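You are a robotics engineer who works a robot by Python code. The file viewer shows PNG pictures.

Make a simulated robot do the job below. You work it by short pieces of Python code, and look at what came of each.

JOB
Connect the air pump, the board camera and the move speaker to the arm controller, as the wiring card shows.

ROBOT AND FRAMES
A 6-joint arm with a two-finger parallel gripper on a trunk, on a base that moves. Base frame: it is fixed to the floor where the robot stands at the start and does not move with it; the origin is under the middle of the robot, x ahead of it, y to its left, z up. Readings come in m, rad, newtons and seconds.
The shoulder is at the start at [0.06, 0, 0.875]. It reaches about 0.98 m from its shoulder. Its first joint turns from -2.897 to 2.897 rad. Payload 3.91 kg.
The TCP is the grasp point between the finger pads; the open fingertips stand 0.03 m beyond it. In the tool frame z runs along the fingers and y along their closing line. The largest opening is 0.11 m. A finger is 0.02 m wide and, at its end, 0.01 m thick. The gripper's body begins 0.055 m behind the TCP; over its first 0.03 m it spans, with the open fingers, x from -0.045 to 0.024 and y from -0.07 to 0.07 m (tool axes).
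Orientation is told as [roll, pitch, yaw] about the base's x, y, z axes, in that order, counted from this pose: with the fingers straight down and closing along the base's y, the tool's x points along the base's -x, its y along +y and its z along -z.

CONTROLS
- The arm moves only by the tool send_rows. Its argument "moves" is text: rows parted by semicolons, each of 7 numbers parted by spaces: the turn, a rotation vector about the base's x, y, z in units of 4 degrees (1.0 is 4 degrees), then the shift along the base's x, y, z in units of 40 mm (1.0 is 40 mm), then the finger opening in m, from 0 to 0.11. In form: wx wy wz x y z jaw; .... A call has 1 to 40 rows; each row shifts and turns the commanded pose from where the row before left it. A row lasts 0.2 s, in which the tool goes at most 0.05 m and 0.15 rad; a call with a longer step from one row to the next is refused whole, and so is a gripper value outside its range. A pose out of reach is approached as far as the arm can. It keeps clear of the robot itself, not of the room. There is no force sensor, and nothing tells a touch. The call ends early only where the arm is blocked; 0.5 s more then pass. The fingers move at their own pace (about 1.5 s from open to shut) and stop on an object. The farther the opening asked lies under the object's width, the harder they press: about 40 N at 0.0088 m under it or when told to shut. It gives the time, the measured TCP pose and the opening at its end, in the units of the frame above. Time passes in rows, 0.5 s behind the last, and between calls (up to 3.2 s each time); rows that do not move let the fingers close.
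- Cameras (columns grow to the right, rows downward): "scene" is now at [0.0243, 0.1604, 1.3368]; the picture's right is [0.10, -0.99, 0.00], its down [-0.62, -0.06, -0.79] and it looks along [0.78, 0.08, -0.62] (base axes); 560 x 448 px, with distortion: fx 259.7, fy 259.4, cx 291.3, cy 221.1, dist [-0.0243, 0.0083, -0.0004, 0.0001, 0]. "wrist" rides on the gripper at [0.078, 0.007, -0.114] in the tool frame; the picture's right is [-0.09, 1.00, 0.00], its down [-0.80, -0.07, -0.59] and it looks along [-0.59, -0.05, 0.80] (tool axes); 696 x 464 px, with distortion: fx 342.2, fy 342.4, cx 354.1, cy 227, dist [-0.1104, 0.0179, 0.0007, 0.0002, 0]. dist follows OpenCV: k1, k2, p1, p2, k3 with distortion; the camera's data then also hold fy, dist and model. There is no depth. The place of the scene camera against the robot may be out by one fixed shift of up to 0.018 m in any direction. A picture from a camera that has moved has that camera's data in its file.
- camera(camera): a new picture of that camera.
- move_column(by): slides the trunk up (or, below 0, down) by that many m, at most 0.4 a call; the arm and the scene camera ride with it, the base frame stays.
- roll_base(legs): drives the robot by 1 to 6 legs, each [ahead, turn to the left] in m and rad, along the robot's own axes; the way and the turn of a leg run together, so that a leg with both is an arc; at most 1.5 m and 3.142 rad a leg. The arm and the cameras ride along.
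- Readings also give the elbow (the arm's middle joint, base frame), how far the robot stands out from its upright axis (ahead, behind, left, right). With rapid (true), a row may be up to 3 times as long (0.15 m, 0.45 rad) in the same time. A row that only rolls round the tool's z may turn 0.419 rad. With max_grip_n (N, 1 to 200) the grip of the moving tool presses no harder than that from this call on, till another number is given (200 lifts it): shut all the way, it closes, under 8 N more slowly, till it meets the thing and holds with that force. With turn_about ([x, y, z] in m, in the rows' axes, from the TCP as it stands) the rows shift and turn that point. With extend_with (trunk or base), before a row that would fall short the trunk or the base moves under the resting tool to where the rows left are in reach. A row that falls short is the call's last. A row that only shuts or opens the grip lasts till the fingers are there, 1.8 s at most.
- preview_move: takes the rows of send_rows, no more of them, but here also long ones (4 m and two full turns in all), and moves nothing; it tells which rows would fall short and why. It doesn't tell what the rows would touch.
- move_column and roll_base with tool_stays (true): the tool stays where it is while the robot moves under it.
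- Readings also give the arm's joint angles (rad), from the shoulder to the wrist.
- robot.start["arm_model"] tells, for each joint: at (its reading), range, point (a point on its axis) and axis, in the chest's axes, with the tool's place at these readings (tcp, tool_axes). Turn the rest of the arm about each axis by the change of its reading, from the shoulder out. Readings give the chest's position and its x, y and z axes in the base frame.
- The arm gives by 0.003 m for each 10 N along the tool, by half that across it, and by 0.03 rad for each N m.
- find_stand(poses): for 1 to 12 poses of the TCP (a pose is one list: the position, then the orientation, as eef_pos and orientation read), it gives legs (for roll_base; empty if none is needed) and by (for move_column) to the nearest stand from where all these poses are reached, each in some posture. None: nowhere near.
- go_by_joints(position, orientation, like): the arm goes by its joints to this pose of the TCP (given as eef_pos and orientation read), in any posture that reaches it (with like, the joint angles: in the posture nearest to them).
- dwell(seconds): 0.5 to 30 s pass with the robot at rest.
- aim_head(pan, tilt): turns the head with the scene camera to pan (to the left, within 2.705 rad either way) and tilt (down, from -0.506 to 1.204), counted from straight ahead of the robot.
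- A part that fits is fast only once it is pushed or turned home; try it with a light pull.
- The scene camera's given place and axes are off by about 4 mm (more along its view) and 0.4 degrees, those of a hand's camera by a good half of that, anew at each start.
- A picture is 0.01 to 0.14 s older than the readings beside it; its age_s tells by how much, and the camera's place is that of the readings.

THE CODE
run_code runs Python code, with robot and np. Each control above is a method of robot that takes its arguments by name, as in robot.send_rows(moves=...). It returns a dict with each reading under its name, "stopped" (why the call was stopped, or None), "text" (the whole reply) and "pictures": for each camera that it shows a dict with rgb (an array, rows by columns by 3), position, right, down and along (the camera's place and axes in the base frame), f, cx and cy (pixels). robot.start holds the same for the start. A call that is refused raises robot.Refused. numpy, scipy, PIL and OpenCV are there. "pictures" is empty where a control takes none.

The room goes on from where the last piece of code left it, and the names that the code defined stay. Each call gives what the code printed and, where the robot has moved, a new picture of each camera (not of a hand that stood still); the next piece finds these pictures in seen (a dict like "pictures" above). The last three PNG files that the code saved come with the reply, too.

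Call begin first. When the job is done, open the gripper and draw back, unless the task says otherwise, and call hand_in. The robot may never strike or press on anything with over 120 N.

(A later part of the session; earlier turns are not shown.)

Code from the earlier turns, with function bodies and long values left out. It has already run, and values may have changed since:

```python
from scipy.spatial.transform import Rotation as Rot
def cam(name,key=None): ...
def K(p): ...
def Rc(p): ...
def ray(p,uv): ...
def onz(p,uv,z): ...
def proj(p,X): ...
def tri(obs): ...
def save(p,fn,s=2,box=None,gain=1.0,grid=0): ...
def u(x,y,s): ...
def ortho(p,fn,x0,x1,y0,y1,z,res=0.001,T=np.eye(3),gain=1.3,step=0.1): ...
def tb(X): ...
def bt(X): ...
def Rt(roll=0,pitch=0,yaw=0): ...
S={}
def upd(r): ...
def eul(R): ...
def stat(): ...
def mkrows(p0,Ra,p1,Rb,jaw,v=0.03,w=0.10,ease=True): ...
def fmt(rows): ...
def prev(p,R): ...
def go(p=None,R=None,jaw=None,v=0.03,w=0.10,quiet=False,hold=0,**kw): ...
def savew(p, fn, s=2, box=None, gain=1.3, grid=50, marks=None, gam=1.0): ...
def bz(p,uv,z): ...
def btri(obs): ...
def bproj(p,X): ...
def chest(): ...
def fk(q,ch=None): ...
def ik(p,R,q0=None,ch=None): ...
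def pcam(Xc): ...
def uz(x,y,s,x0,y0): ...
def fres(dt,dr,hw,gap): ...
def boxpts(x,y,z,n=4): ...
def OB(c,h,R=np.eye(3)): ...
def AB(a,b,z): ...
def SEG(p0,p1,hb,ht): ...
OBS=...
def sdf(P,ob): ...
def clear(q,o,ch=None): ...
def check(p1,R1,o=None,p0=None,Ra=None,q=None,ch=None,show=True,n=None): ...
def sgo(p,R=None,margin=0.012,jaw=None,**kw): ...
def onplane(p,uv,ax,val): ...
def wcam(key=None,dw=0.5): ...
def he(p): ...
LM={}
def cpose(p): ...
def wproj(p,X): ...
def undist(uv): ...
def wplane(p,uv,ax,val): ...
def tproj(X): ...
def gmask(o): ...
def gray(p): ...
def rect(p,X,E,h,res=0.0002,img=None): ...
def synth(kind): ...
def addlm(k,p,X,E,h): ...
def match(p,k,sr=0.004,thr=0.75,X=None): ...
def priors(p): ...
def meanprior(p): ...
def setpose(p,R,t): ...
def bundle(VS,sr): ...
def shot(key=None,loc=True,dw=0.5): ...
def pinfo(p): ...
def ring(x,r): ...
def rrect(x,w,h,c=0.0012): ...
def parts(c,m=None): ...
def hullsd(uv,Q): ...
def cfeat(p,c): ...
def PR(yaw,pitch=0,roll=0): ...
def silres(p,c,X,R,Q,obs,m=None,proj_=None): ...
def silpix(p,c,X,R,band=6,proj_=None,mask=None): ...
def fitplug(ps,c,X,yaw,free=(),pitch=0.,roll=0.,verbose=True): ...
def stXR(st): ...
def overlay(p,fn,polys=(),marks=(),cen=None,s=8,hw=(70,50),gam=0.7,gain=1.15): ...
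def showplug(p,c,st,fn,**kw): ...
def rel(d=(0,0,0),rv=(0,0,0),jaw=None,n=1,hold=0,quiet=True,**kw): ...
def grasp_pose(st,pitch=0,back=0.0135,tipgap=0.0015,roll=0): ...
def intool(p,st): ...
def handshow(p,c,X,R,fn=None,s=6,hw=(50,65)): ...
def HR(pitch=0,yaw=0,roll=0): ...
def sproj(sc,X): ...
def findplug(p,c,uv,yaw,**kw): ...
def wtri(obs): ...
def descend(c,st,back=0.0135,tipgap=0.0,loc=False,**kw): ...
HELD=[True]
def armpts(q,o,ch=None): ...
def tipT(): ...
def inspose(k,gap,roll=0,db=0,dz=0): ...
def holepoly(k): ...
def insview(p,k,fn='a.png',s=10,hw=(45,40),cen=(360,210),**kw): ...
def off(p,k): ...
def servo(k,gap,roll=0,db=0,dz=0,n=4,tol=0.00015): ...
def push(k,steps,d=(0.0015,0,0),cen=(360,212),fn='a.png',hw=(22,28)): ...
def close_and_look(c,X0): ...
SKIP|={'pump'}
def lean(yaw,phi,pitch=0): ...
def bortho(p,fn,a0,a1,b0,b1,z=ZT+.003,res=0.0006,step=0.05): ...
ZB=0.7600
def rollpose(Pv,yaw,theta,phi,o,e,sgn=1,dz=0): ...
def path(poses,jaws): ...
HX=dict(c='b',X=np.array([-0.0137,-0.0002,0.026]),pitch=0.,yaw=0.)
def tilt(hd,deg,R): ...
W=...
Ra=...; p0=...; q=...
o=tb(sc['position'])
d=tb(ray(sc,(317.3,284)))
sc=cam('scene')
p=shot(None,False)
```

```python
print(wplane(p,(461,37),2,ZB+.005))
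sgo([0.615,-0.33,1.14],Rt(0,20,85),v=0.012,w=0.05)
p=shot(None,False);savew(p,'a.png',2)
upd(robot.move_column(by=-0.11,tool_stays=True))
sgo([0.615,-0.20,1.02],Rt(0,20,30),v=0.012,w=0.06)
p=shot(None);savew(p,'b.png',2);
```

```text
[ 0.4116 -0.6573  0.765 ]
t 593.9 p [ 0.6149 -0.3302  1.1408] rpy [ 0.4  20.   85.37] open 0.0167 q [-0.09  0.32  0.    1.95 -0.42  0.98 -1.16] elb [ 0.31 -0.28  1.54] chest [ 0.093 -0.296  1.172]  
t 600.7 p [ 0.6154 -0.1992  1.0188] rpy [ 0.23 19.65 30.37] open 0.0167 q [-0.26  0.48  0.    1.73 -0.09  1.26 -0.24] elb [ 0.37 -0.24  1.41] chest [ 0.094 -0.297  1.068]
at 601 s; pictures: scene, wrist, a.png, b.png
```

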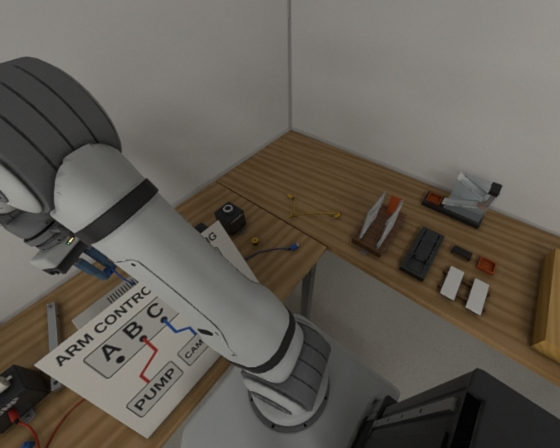

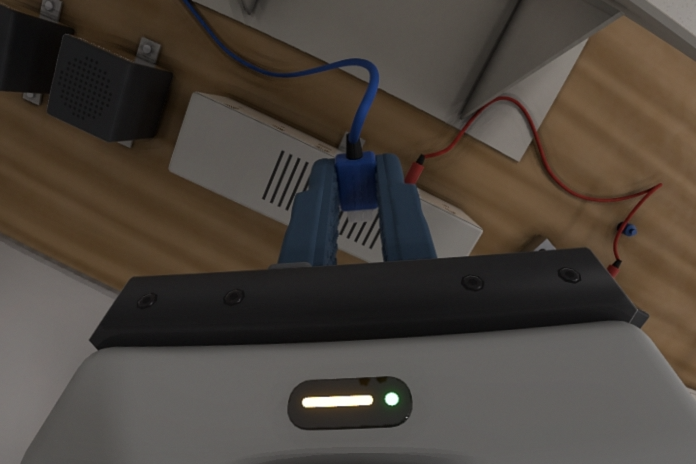

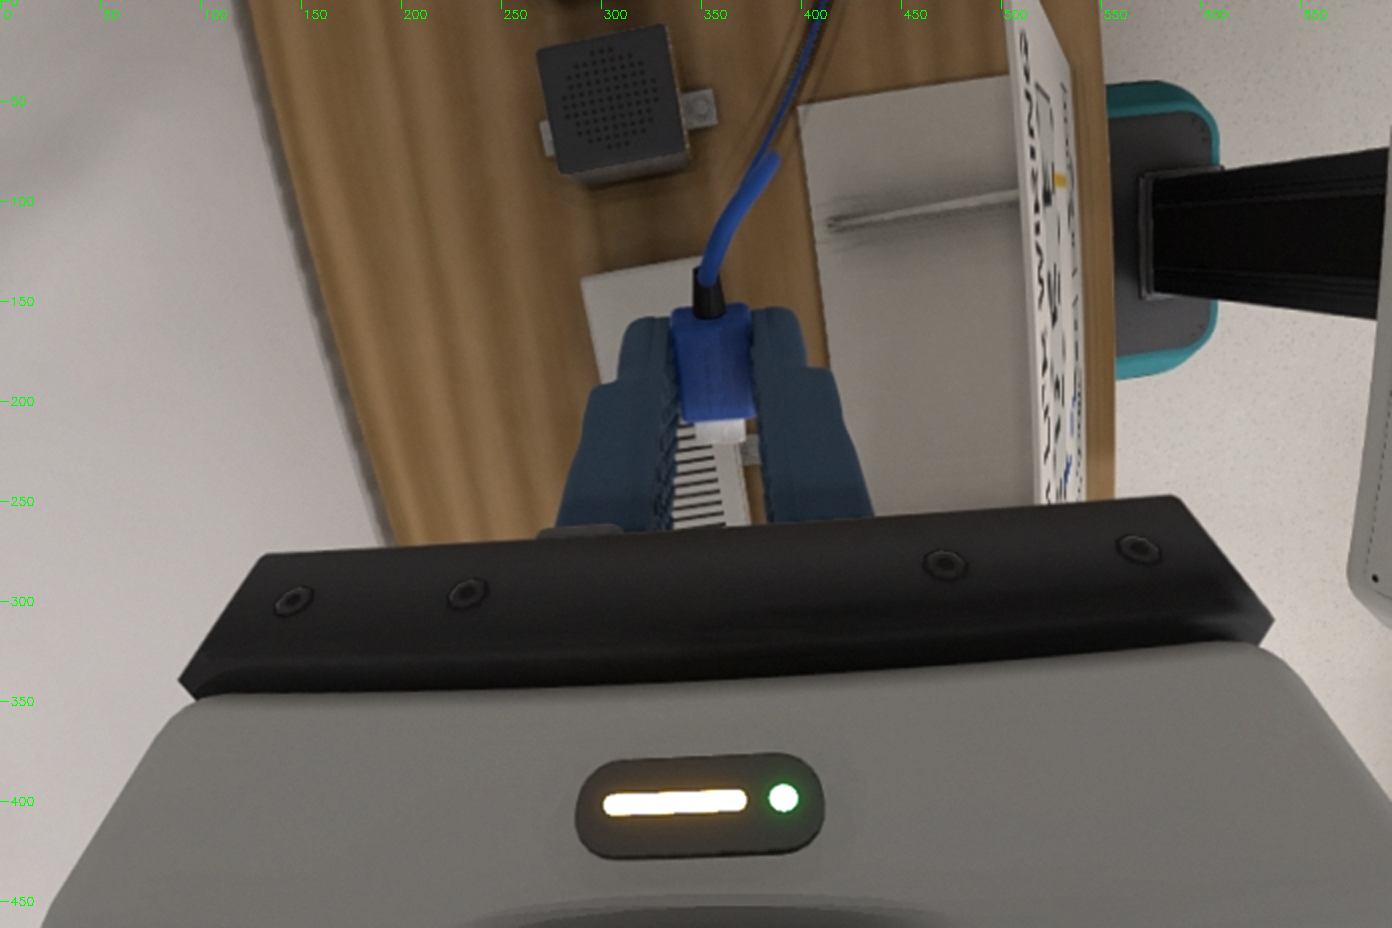

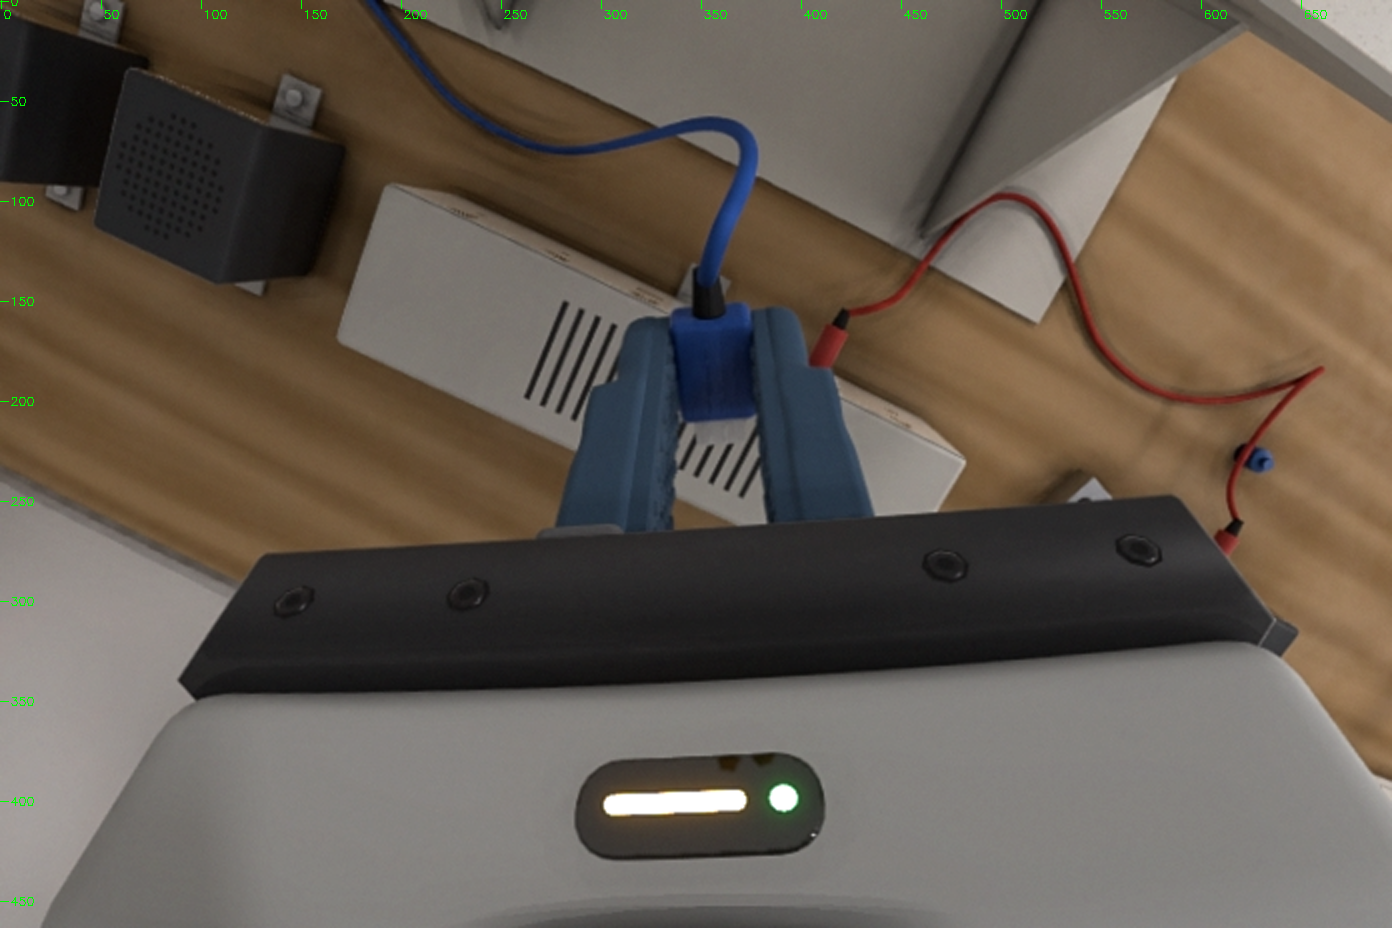

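```python
import inspect
stat()
p=shot('chk',loc=False) if 'loc' in inspect.signature(shot).parameters else shot('chk')
print(HX, HELD, SKIP)
handshow(p,'b',HX['X'],HR())
```

```text
t 601.2 p [ 0.6151 -0.1991  1.019 ] rpy [ 0.36 19.67 30.41] open 0.0167 q [-0.26  0.48  0.    1.73 -0.09  1.26 -0.24] elb [ 0.37 -0.24  1.41] chest [ 0.095 -0.297  1.068]  
{'c': 'b', 'X': array([-0.0137, -0.0002,  0.026 ]), 'pitch': 0.0, 'yaw': 0.0} [True] {'pump', 'B'}
at 602 s; pictures: scene, wrist
```

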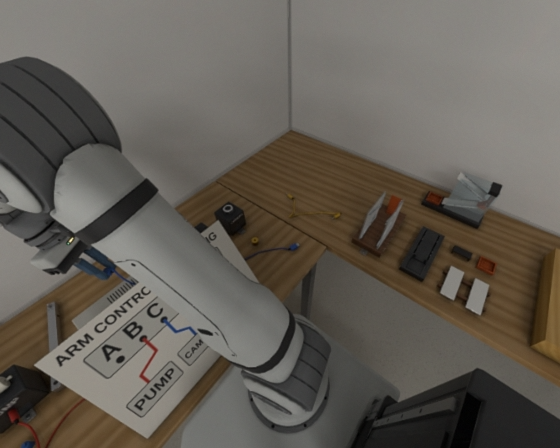

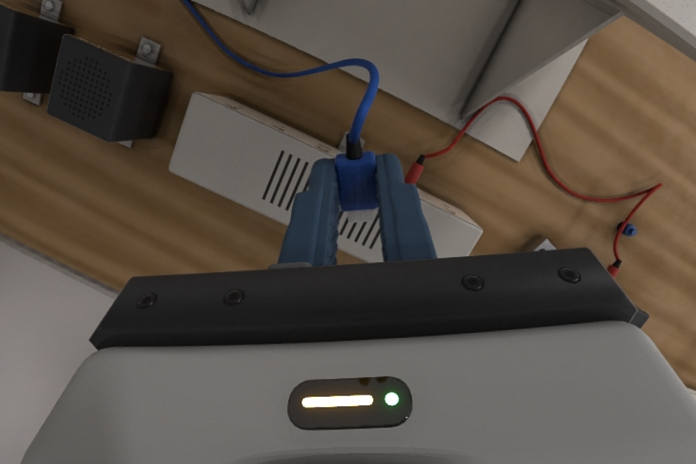

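```python
handshow(p,'b',HX['X'],HR(),fn='a.png')
print(inspose('C',0.005))
```

```text
(array([ 0.5928, -0.1897,  0.8304]), array([[-1.,  0.,  0.],
       [ 0.,  1.,  0.],
       [ 0.,  0., -1.]]))
at 602 s; pictures: a.png
```

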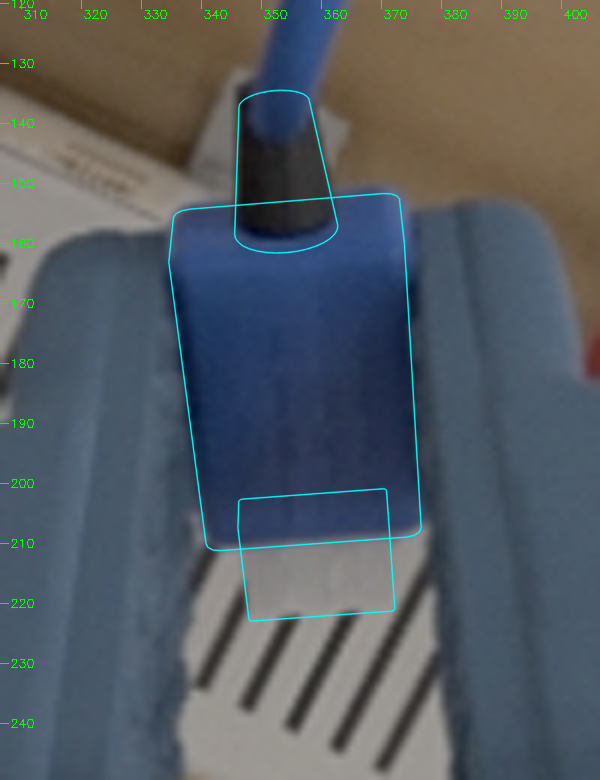

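```python
sgo([0.61,-0.19,0.98],Rt(0,18,0))
sgo([0.60,-0.19,0.90],Rt(0,22,0))
p=shot('c0'); print(p['nl'])
savew(p,'a.png',2) if False else None
```

```text
t 603.5 p [ 0.6102 -0.1912  0.9813] rpy [-0.11 18.39 -0.11] open 0.0168 q [-0.22  0.52  0.    1.79  0.07  1.15  0.17] elb [ 0.38 -0.25  1.4 ] chest [ 0.094 -0.297  1.068]  
t 604.8 p [ 0.5982 -0.1895  0.9009] rpy [ 0.29 21.83  0.17] open 0.0169 q [-0.22  0.66  0.    1.82  0.09  1.03  0.14] elb [ 0.42 -0.24  1.36] chest [ 0.094 -0.297  1.068]  
9
at 605 s; pictures: scene, wrist
```

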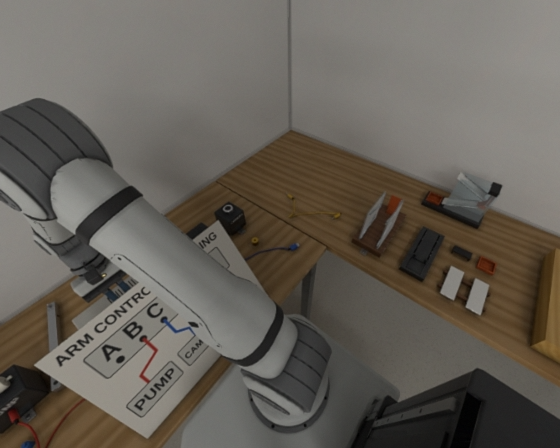

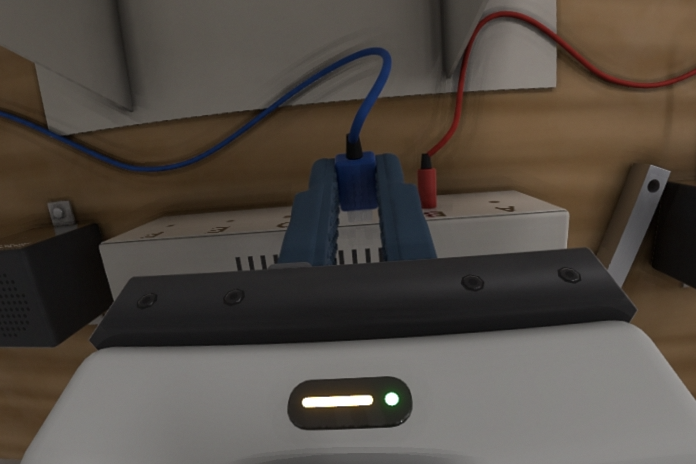

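```python
sgo([0.592,-0.19,0.845],Rt(0,10,0),margin=0.005)
g,Rg=inspose('C',0.005)
go(g,Rg,v=0.01,w=0.05)
p=shot('c1'); print(p['nl'],(off(p,'C')*1000).round(2))
insview(p,'C')
```

```text
t 606.6 p [ 0.5929 -0.192   0.8439] rpy [-0.17  9.68 -0.06] open 0.0169 q [-0.23  0.68  0.    1.98  0.06  0.65  0.17] elb [ 0.42 -0.24  1.36] chest [ 0.095 -0.296  1.068]  
t 607.9 p [ 0.5909 -0.188   0.8311] rpy [0.29 0.23 0.  ] open 0.0169 q [-0.26  0.66  0.    2.09  0.01  0.4   0.23] elb [ 0.42 -0.23  1.36] chest [ 0.095 -0.297  1.068]  
5 [-5.92  0.42 -0.17]
tip-hole mm [-5.92  0.42 -0.17] plug rpy [ 0.21  0.31 -0.  ] nl 5 open 0.0169
at 608 s; pictures: scene, wrist, a.png
```

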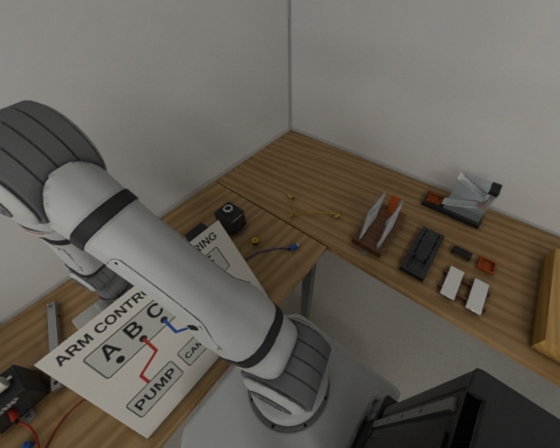

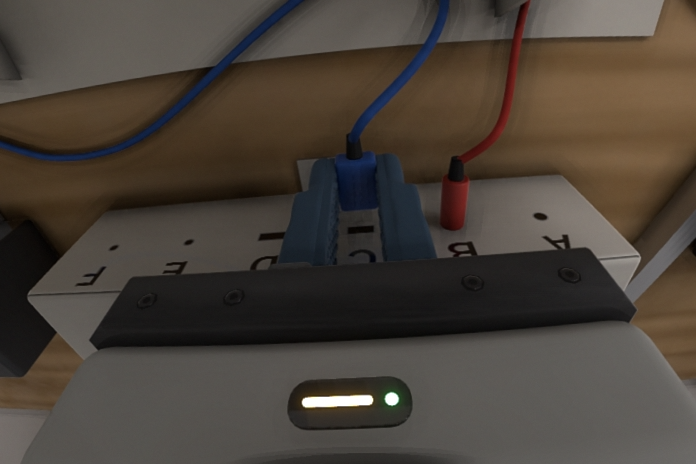

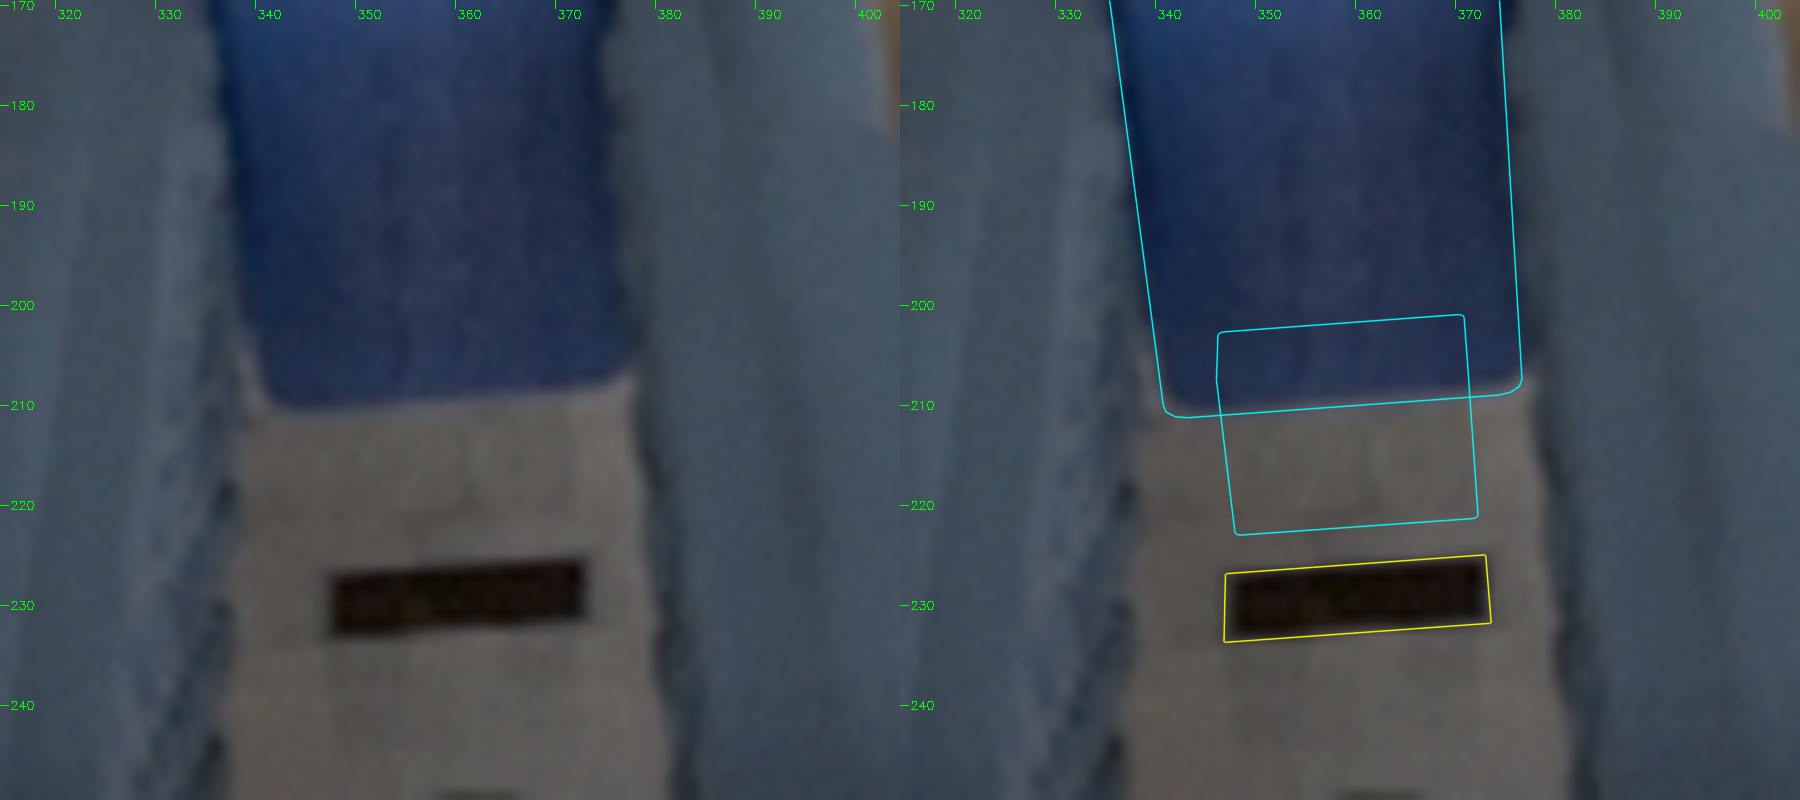

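```python
p=servo('C',0.002,n=3,tol=0.00025)
insview(p,'C')
```

```text
servo [-2.5   0.32 -0.62] 6
  servo [-2.1   0.07  0.39] 6
  servo [-2.09  0.06  0.36] 6
tip-hole mm [-2.09  0.06  0.36] plug rpy [-0.17  0.04 -0.01] nl 6 open 0.0169
at 612 s; pictures: scene, wrist, a.png
```

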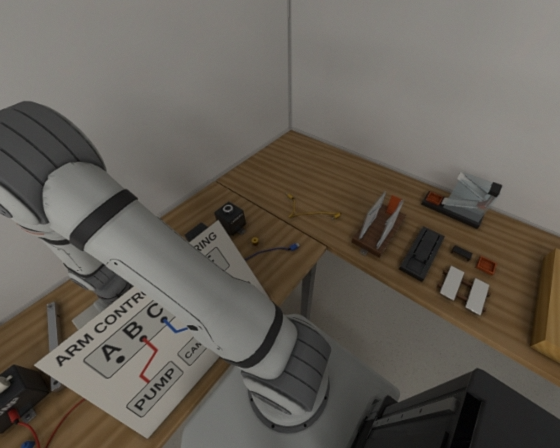

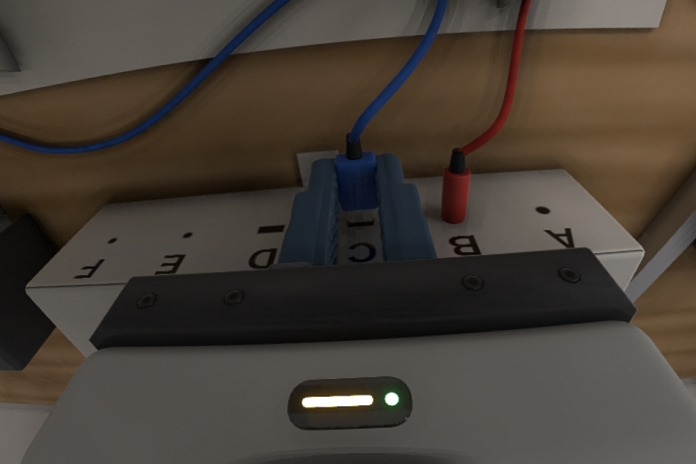

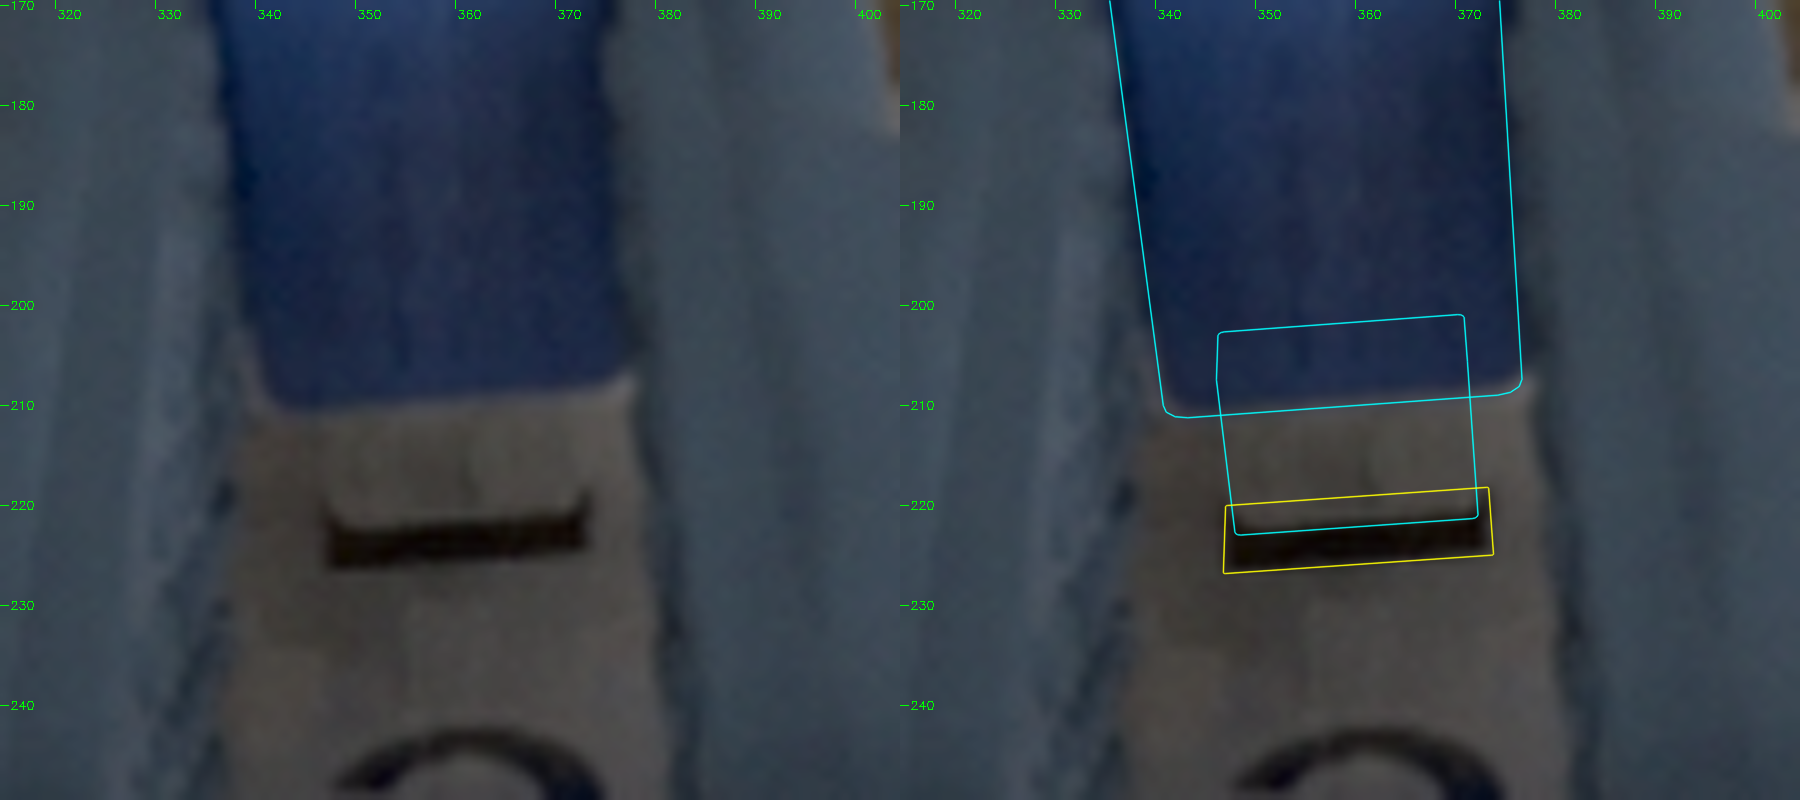

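```python
SKIP.add('C')
p=push('C',4,d=(0.0015,0,-0.00005))
```

```text
tip-hole mm [-0.16 -0.36 -0.51] plug rpy [-0.14  0.01  0.  ] nl 7 open 0.0169
tip-hole mm [ 0.91 -0.83 -0.45] plug rpy [-0.18  0.21 -0.02] nl 7 open 0.0169
tip-hole mm [ 1.64 -0.65 -0.51] plug rpy [-0.13  0.15  0.04] nl 7 open 0.0169
tip-hole mm [ 2.37 -0.42 -0.5 ] plug rpy [-0.15  0.21  0.01] nl 6 open 0.0169
at 617 s; pictures: scene, wrist, a.png
```

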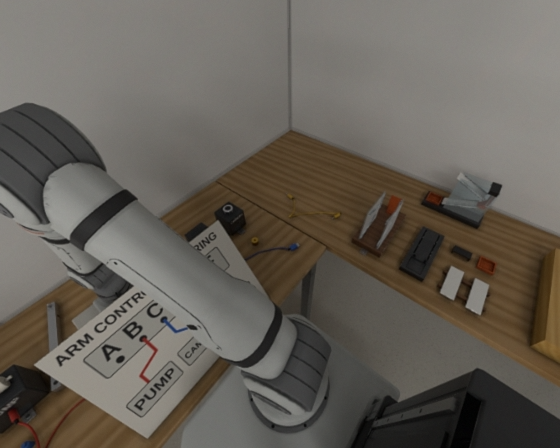

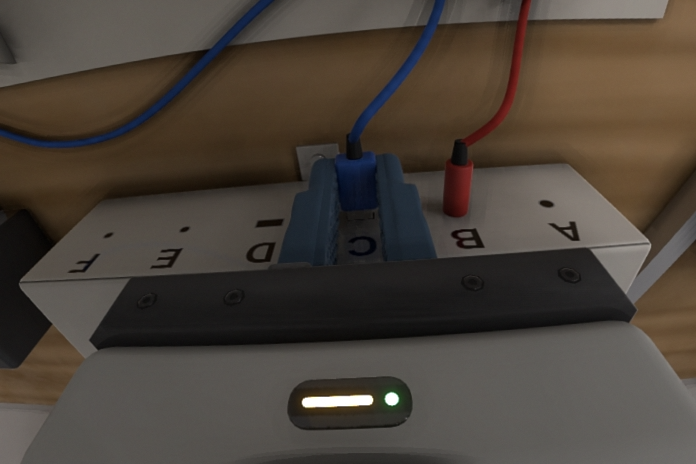

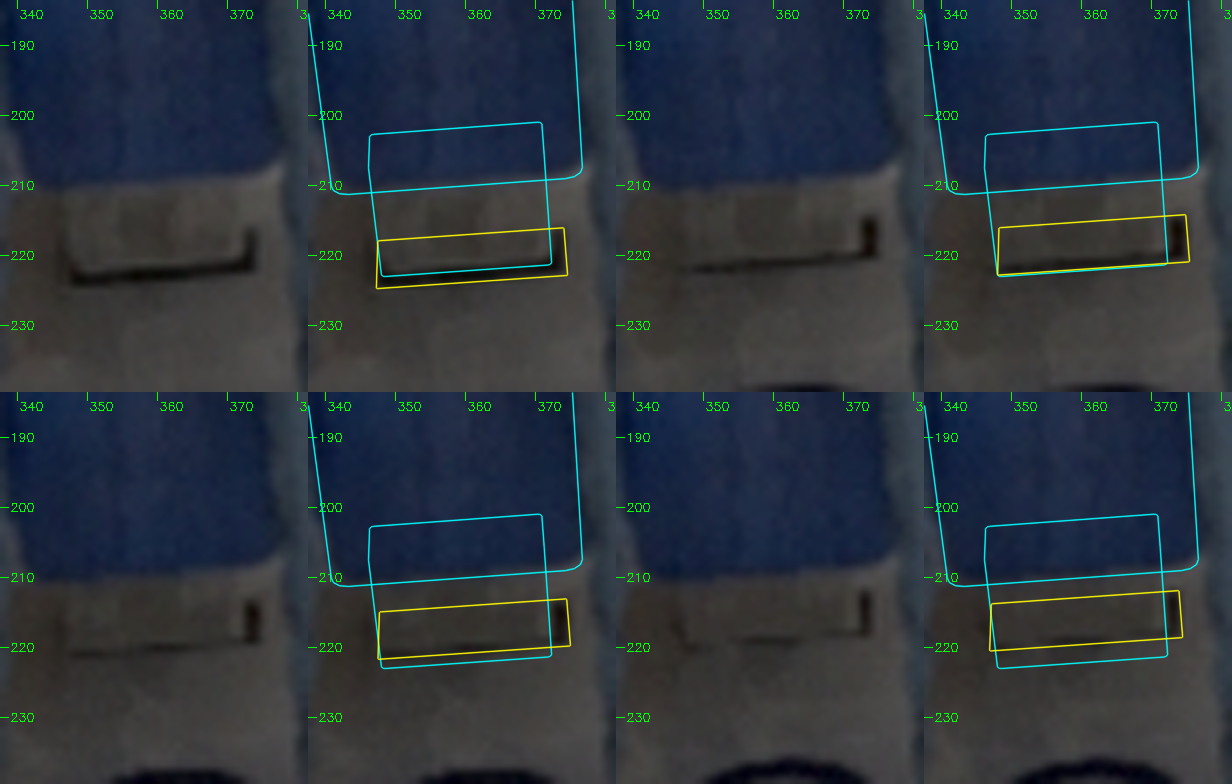

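```python
p=push('C',4,d=(0.002,0.00012,0.0001))
```

```text
tip-hole mm [ 3.57 -0.19 -0.52] plug rpy [-0.2   0.51  0.04] nl 6 open 0.0169
tip-hole mm [ 4.45 -0.06 -0.53] plug rpy [-0.23  0.6   0.  ] nl 6 open 0.0169
tip-hole mm [ 5.13 -0.07 -0.49] plug rpy [-0.21  0.83  0.02] nl 6 open 0.0169
tip-hole mm [ 8.99  0.16 -0.54] plug rpy [-0.18  0.58  0.02] nl 7 open 0.0169
at 621 s; pictures: scene, wrist, a.png
```

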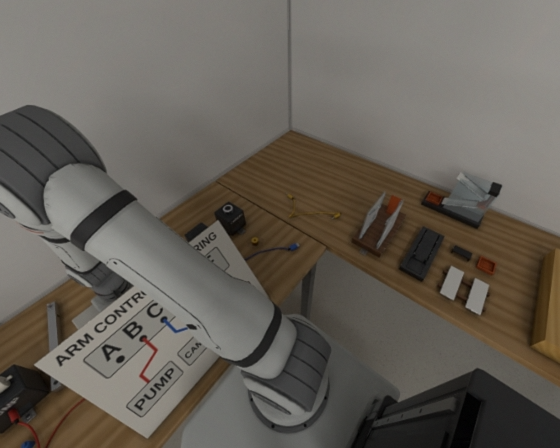

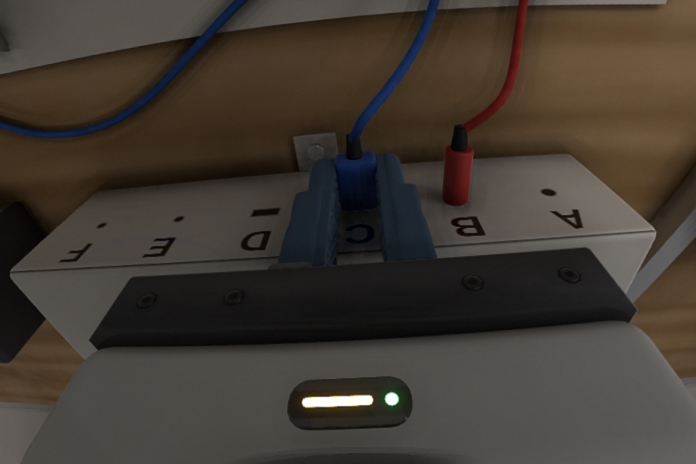

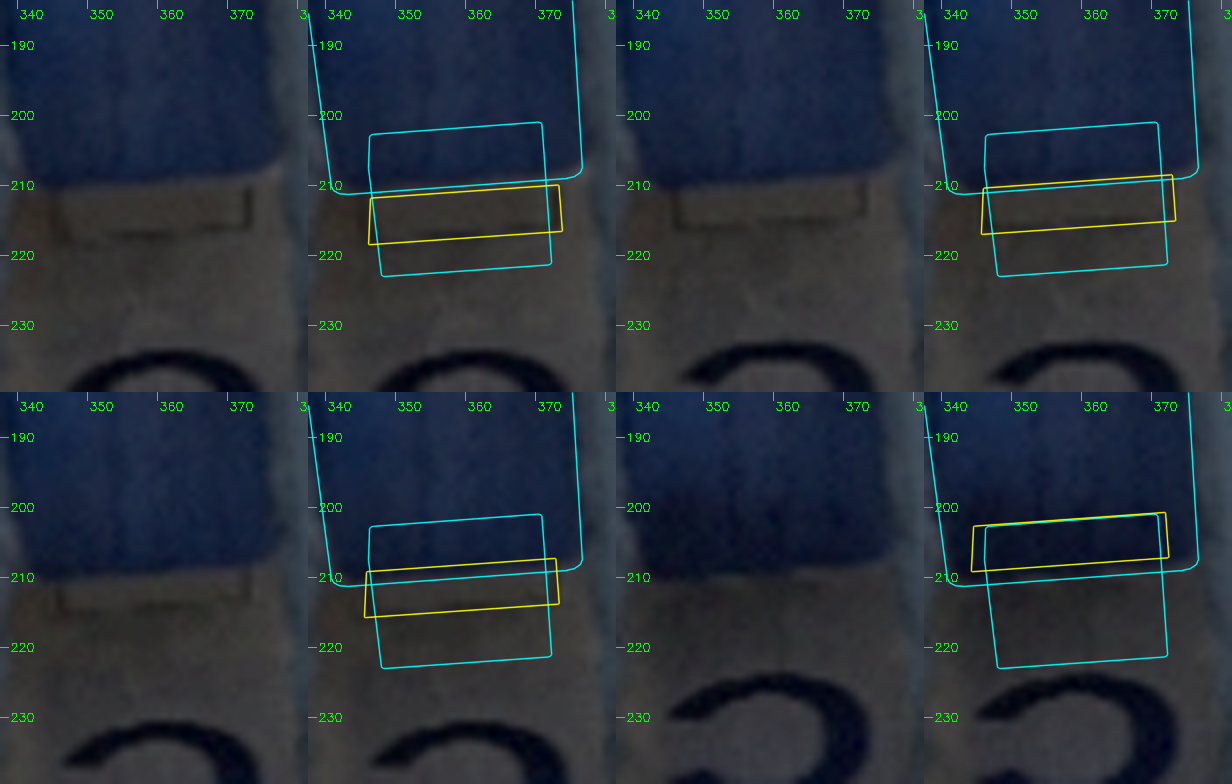

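```python
p=push('C',1,d=(0.0015,0,0),fn='b.png')
rel((-0.0045,0,0),n=3);p=shot(None);print((off(p,'C')*1000).round(2))
p=push('C',2,d=(-0.0011,0,0))
```

```text
tip-hole mm [ 9.    0.16 -0.54] plug rpy [-0.18  0.58  0.02] nl 7 open 0.0169
[ 9.01  0.16 -0.49]
tip-hole mm [ 9.01  0.19 -0.47] plug rpy [-0.18 -0.08 -0.06] nl 7 open 0.0169
tip-hole mm [ 9.    0.19 -0.44] plug rpy [-0.19 -0.31 -0.13] nl 7 open 0.0169
at 626 s; pictures: scene, wrist, b.png, a.png
```

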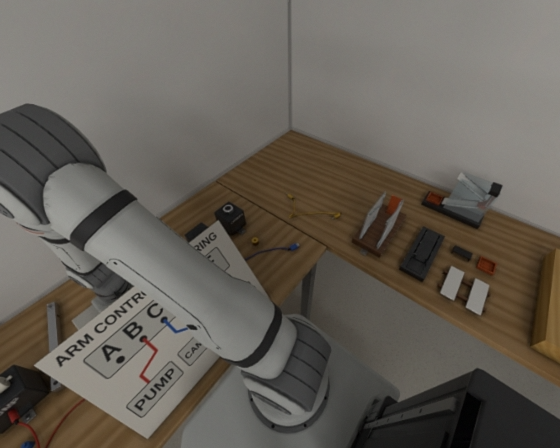

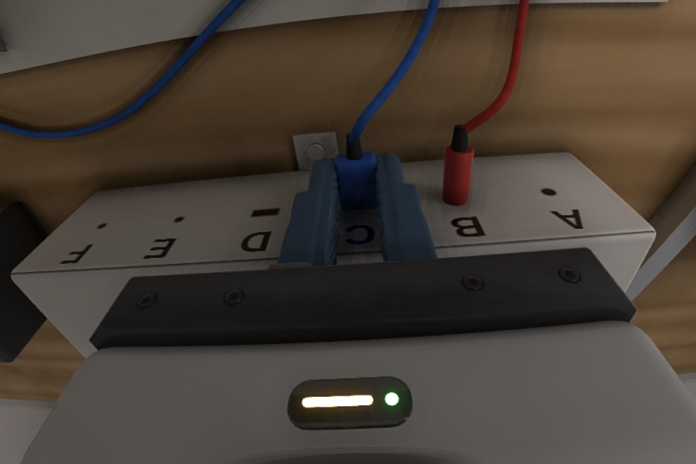

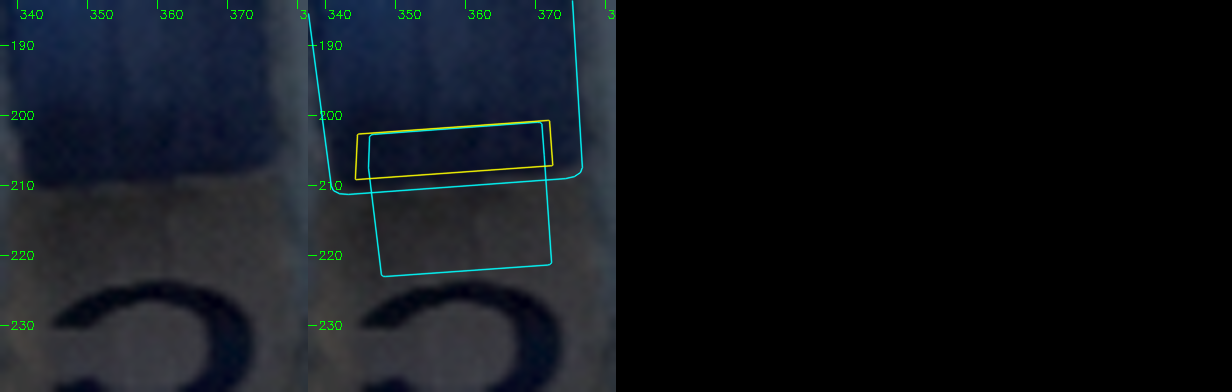

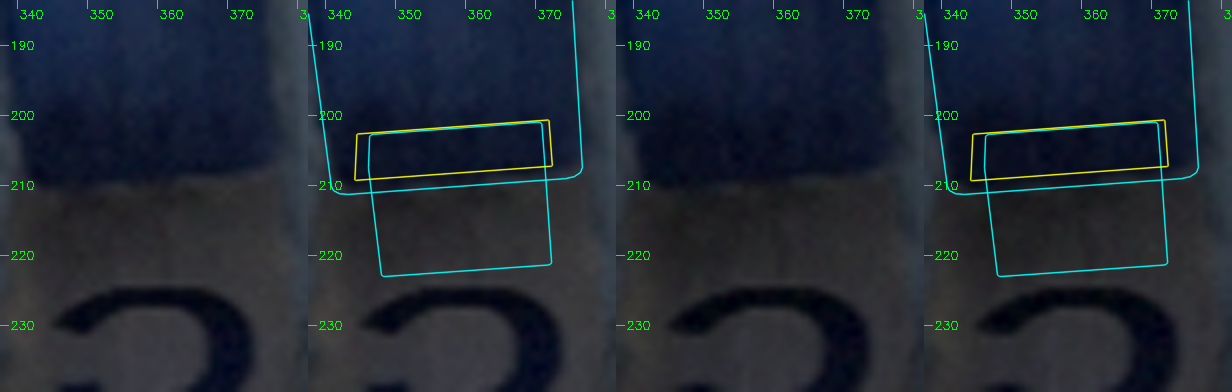

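```python
rel((0.002,0,0),n=2)
rel(jaw=0.030,n=1,hold=3)
HELD[0]=False
p=shot('c2');stat()
go([0.60,-0.19,0.865],Rt(0,12,0),v=0.012,w=0.06)
sgo([0.605,-0.19,0.91],Rt(0,22,0),margin=0.005)
p=shot('c3')
savew(p,'a.png',s=3,box=(230,80,500,280))
```

```text
t 627.9 p [ 0.6063 -0.1886  0.8307] rpy [-0.22  0.04 -0.14] open 0.0298 q [-0.25  0.67  0.    2.05 -0.01  0.42  0.25] elb [ 0.43 -0.23  1.36] chest [ 0.094 -0.297  1.068]  
t 629.4 p [ 0.5999 -0.1907  0.8648] rpy [ 0.06 11.63 -0.11] open 0.0298 q [-0.23  0.65  0.    1.94  0.06  0.75  0.17] elb [ 0.42 -0.24  1.36] chest [ 0.094 -0.297  1.068]  
t 630.3 p [ 0.6047 -0.1901  0.9123] rpy [ 0.06 21.83  0.52] open 0.0298 q [-0.22  0.65  0.    1.8   0.08  1.07  0.14] elb [ 0.42 -0.24  1.36] chest [ 0.094 -0.297  1.068]
at 631 s; pictures: scene, wrist, a.png
```

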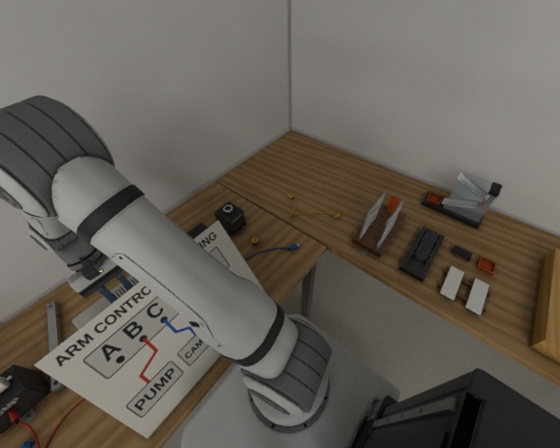

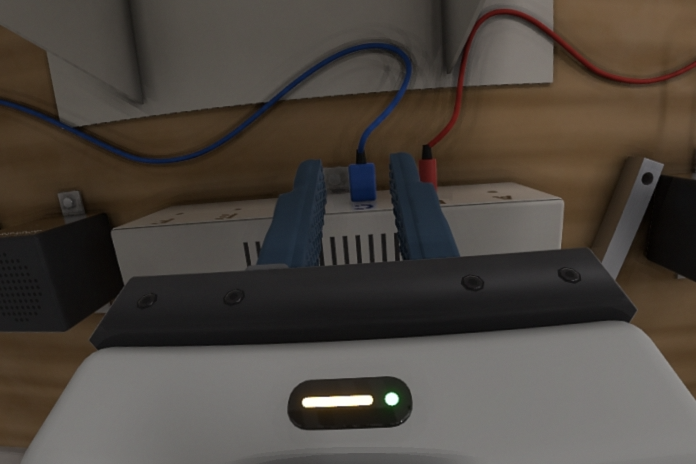

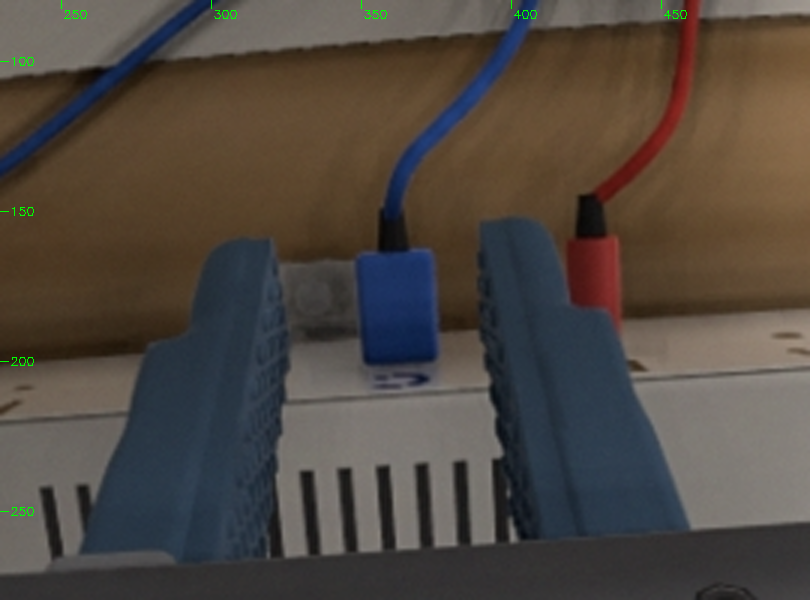

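```python
sgo([0.62,-0.19,1.0],Rt(0,22,0))
print(OBS)
for k,v in LM.items(): print(k,np.round(v,4))
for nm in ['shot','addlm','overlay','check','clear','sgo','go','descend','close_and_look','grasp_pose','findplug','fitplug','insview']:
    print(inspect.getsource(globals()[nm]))
```

```text
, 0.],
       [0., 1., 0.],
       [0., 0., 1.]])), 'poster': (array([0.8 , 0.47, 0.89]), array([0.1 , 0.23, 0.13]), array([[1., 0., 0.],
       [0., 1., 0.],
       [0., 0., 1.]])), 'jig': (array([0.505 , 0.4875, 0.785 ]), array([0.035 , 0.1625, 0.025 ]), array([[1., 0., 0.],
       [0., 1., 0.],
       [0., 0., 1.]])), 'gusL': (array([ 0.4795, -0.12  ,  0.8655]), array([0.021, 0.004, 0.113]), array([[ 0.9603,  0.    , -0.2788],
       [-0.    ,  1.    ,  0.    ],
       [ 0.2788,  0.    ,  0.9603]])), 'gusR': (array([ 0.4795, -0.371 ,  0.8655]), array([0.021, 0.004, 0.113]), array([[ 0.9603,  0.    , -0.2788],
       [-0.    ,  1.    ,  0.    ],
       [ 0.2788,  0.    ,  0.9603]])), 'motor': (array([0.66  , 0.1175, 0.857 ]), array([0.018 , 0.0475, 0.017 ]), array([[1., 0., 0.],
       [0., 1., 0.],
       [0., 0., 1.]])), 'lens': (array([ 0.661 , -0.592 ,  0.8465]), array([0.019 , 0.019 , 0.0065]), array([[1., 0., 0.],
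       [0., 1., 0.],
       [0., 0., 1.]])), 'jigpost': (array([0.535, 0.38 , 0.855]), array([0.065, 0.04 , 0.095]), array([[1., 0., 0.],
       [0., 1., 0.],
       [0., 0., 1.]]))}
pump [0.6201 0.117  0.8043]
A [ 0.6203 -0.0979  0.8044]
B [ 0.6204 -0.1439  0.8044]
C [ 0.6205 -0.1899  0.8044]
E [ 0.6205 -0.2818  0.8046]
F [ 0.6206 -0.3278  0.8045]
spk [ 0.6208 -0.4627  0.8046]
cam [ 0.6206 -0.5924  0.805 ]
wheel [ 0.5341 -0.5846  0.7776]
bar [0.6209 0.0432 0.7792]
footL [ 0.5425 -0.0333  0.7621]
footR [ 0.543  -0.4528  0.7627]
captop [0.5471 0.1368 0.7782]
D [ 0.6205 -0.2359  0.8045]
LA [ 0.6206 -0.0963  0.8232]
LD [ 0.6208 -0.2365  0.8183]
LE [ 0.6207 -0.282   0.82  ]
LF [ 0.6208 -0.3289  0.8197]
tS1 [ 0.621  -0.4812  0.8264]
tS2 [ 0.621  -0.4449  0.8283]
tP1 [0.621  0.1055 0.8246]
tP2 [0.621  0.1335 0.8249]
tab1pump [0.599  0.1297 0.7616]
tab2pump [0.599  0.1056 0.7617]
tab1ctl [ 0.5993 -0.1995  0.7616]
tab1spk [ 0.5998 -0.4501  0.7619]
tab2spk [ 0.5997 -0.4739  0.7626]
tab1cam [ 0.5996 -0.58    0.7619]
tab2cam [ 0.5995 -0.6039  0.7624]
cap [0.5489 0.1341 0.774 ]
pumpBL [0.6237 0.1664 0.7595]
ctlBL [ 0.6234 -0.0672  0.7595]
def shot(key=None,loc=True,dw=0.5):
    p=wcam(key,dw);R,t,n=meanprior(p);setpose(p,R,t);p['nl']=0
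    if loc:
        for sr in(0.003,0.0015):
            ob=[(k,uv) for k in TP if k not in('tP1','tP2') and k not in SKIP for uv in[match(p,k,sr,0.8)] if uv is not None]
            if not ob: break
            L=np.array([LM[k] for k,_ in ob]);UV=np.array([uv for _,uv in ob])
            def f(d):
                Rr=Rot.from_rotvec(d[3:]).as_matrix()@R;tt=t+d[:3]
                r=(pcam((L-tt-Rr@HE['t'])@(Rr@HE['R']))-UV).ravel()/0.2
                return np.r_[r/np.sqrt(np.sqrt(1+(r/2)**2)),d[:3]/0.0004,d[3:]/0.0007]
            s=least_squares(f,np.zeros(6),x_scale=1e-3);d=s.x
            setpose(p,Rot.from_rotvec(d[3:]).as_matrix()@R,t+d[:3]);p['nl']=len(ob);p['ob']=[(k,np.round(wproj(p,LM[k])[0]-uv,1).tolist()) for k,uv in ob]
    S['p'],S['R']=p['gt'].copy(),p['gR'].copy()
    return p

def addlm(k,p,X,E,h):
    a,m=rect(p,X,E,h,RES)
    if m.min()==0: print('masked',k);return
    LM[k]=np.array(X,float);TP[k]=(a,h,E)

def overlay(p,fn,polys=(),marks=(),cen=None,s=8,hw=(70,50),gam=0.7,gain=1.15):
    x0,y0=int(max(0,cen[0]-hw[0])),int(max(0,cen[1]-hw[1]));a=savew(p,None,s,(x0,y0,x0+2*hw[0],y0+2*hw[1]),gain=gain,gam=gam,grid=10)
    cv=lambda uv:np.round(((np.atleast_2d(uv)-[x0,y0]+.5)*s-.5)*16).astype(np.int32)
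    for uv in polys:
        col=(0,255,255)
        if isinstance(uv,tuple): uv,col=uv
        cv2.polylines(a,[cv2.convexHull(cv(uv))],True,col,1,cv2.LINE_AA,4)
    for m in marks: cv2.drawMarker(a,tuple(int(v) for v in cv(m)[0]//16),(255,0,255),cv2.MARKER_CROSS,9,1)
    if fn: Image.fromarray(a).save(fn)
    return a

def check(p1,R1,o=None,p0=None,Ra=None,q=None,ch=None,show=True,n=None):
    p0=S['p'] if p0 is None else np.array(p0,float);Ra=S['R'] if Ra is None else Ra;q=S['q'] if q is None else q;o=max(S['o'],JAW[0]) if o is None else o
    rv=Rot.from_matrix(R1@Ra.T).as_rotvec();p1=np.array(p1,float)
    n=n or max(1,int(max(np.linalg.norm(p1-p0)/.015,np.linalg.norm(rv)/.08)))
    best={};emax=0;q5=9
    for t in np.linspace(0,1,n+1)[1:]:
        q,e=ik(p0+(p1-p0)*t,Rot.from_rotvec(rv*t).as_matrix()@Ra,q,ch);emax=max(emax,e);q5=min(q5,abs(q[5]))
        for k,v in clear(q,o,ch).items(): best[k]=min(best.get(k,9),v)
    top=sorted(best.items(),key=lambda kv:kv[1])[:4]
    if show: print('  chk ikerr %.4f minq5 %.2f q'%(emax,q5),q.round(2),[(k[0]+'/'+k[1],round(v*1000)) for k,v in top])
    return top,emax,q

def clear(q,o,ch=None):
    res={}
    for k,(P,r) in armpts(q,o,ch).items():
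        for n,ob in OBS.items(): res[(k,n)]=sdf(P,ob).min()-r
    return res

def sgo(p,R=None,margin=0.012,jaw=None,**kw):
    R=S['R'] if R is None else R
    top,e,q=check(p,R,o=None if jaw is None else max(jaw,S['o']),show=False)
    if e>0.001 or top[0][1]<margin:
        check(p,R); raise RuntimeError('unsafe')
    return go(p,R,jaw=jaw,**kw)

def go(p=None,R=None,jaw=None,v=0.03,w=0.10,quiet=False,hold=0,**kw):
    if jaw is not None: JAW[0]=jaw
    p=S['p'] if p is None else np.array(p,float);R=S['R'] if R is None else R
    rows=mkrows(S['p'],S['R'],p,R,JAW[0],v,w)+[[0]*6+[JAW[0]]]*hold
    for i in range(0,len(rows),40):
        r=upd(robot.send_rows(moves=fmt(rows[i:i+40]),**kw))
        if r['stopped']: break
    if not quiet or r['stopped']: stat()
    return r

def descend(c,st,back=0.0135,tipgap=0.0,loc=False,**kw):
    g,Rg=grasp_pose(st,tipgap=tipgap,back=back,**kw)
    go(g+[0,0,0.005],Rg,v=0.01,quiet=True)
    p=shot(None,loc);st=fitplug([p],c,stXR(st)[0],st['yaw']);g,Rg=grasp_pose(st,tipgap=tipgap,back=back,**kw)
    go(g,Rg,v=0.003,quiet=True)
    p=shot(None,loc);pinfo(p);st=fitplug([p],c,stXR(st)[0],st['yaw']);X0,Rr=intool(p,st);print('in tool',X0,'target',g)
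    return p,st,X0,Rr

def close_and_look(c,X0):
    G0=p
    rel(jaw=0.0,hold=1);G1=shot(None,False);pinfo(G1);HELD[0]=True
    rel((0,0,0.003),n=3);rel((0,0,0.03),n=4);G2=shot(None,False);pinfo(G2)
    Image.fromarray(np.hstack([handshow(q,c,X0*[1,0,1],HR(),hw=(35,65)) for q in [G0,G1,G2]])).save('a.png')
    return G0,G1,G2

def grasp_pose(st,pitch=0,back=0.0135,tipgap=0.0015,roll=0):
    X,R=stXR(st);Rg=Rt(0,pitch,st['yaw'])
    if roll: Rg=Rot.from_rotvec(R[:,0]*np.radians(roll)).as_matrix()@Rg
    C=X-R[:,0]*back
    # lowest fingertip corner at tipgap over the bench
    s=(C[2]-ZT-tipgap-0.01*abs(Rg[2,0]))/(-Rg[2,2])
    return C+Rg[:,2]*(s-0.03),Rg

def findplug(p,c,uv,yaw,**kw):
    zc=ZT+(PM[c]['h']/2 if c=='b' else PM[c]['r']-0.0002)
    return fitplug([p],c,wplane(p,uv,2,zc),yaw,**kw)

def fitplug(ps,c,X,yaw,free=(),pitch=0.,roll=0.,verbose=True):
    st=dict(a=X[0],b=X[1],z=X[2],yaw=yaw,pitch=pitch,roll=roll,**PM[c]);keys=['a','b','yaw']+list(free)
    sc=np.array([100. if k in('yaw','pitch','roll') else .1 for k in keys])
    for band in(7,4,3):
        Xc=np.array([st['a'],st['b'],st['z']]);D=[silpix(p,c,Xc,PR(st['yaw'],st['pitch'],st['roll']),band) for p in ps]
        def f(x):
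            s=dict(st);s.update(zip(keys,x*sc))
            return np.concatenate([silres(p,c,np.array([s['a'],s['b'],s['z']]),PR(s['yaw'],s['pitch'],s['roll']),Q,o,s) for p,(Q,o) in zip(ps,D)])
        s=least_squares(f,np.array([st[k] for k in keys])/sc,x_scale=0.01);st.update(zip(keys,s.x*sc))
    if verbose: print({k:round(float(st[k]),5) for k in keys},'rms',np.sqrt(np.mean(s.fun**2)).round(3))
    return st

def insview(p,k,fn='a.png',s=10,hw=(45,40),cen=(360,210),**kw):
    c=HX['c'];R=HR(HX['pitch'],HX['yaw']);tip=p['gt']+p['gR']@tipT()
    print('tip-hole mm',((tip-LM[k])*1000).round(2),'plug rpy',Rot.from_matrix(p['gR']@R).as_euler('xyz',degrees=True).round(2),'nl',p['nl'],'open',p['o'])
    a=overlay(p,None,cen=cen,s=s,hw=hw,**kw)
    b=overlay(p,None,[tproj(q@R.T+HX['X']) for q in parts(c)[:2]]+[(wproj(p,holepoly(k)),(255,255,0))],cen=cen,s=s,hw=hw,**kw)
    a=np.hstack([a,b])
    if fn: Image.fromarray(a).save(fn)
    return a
at 632 s; pictures: scene, wrist
```

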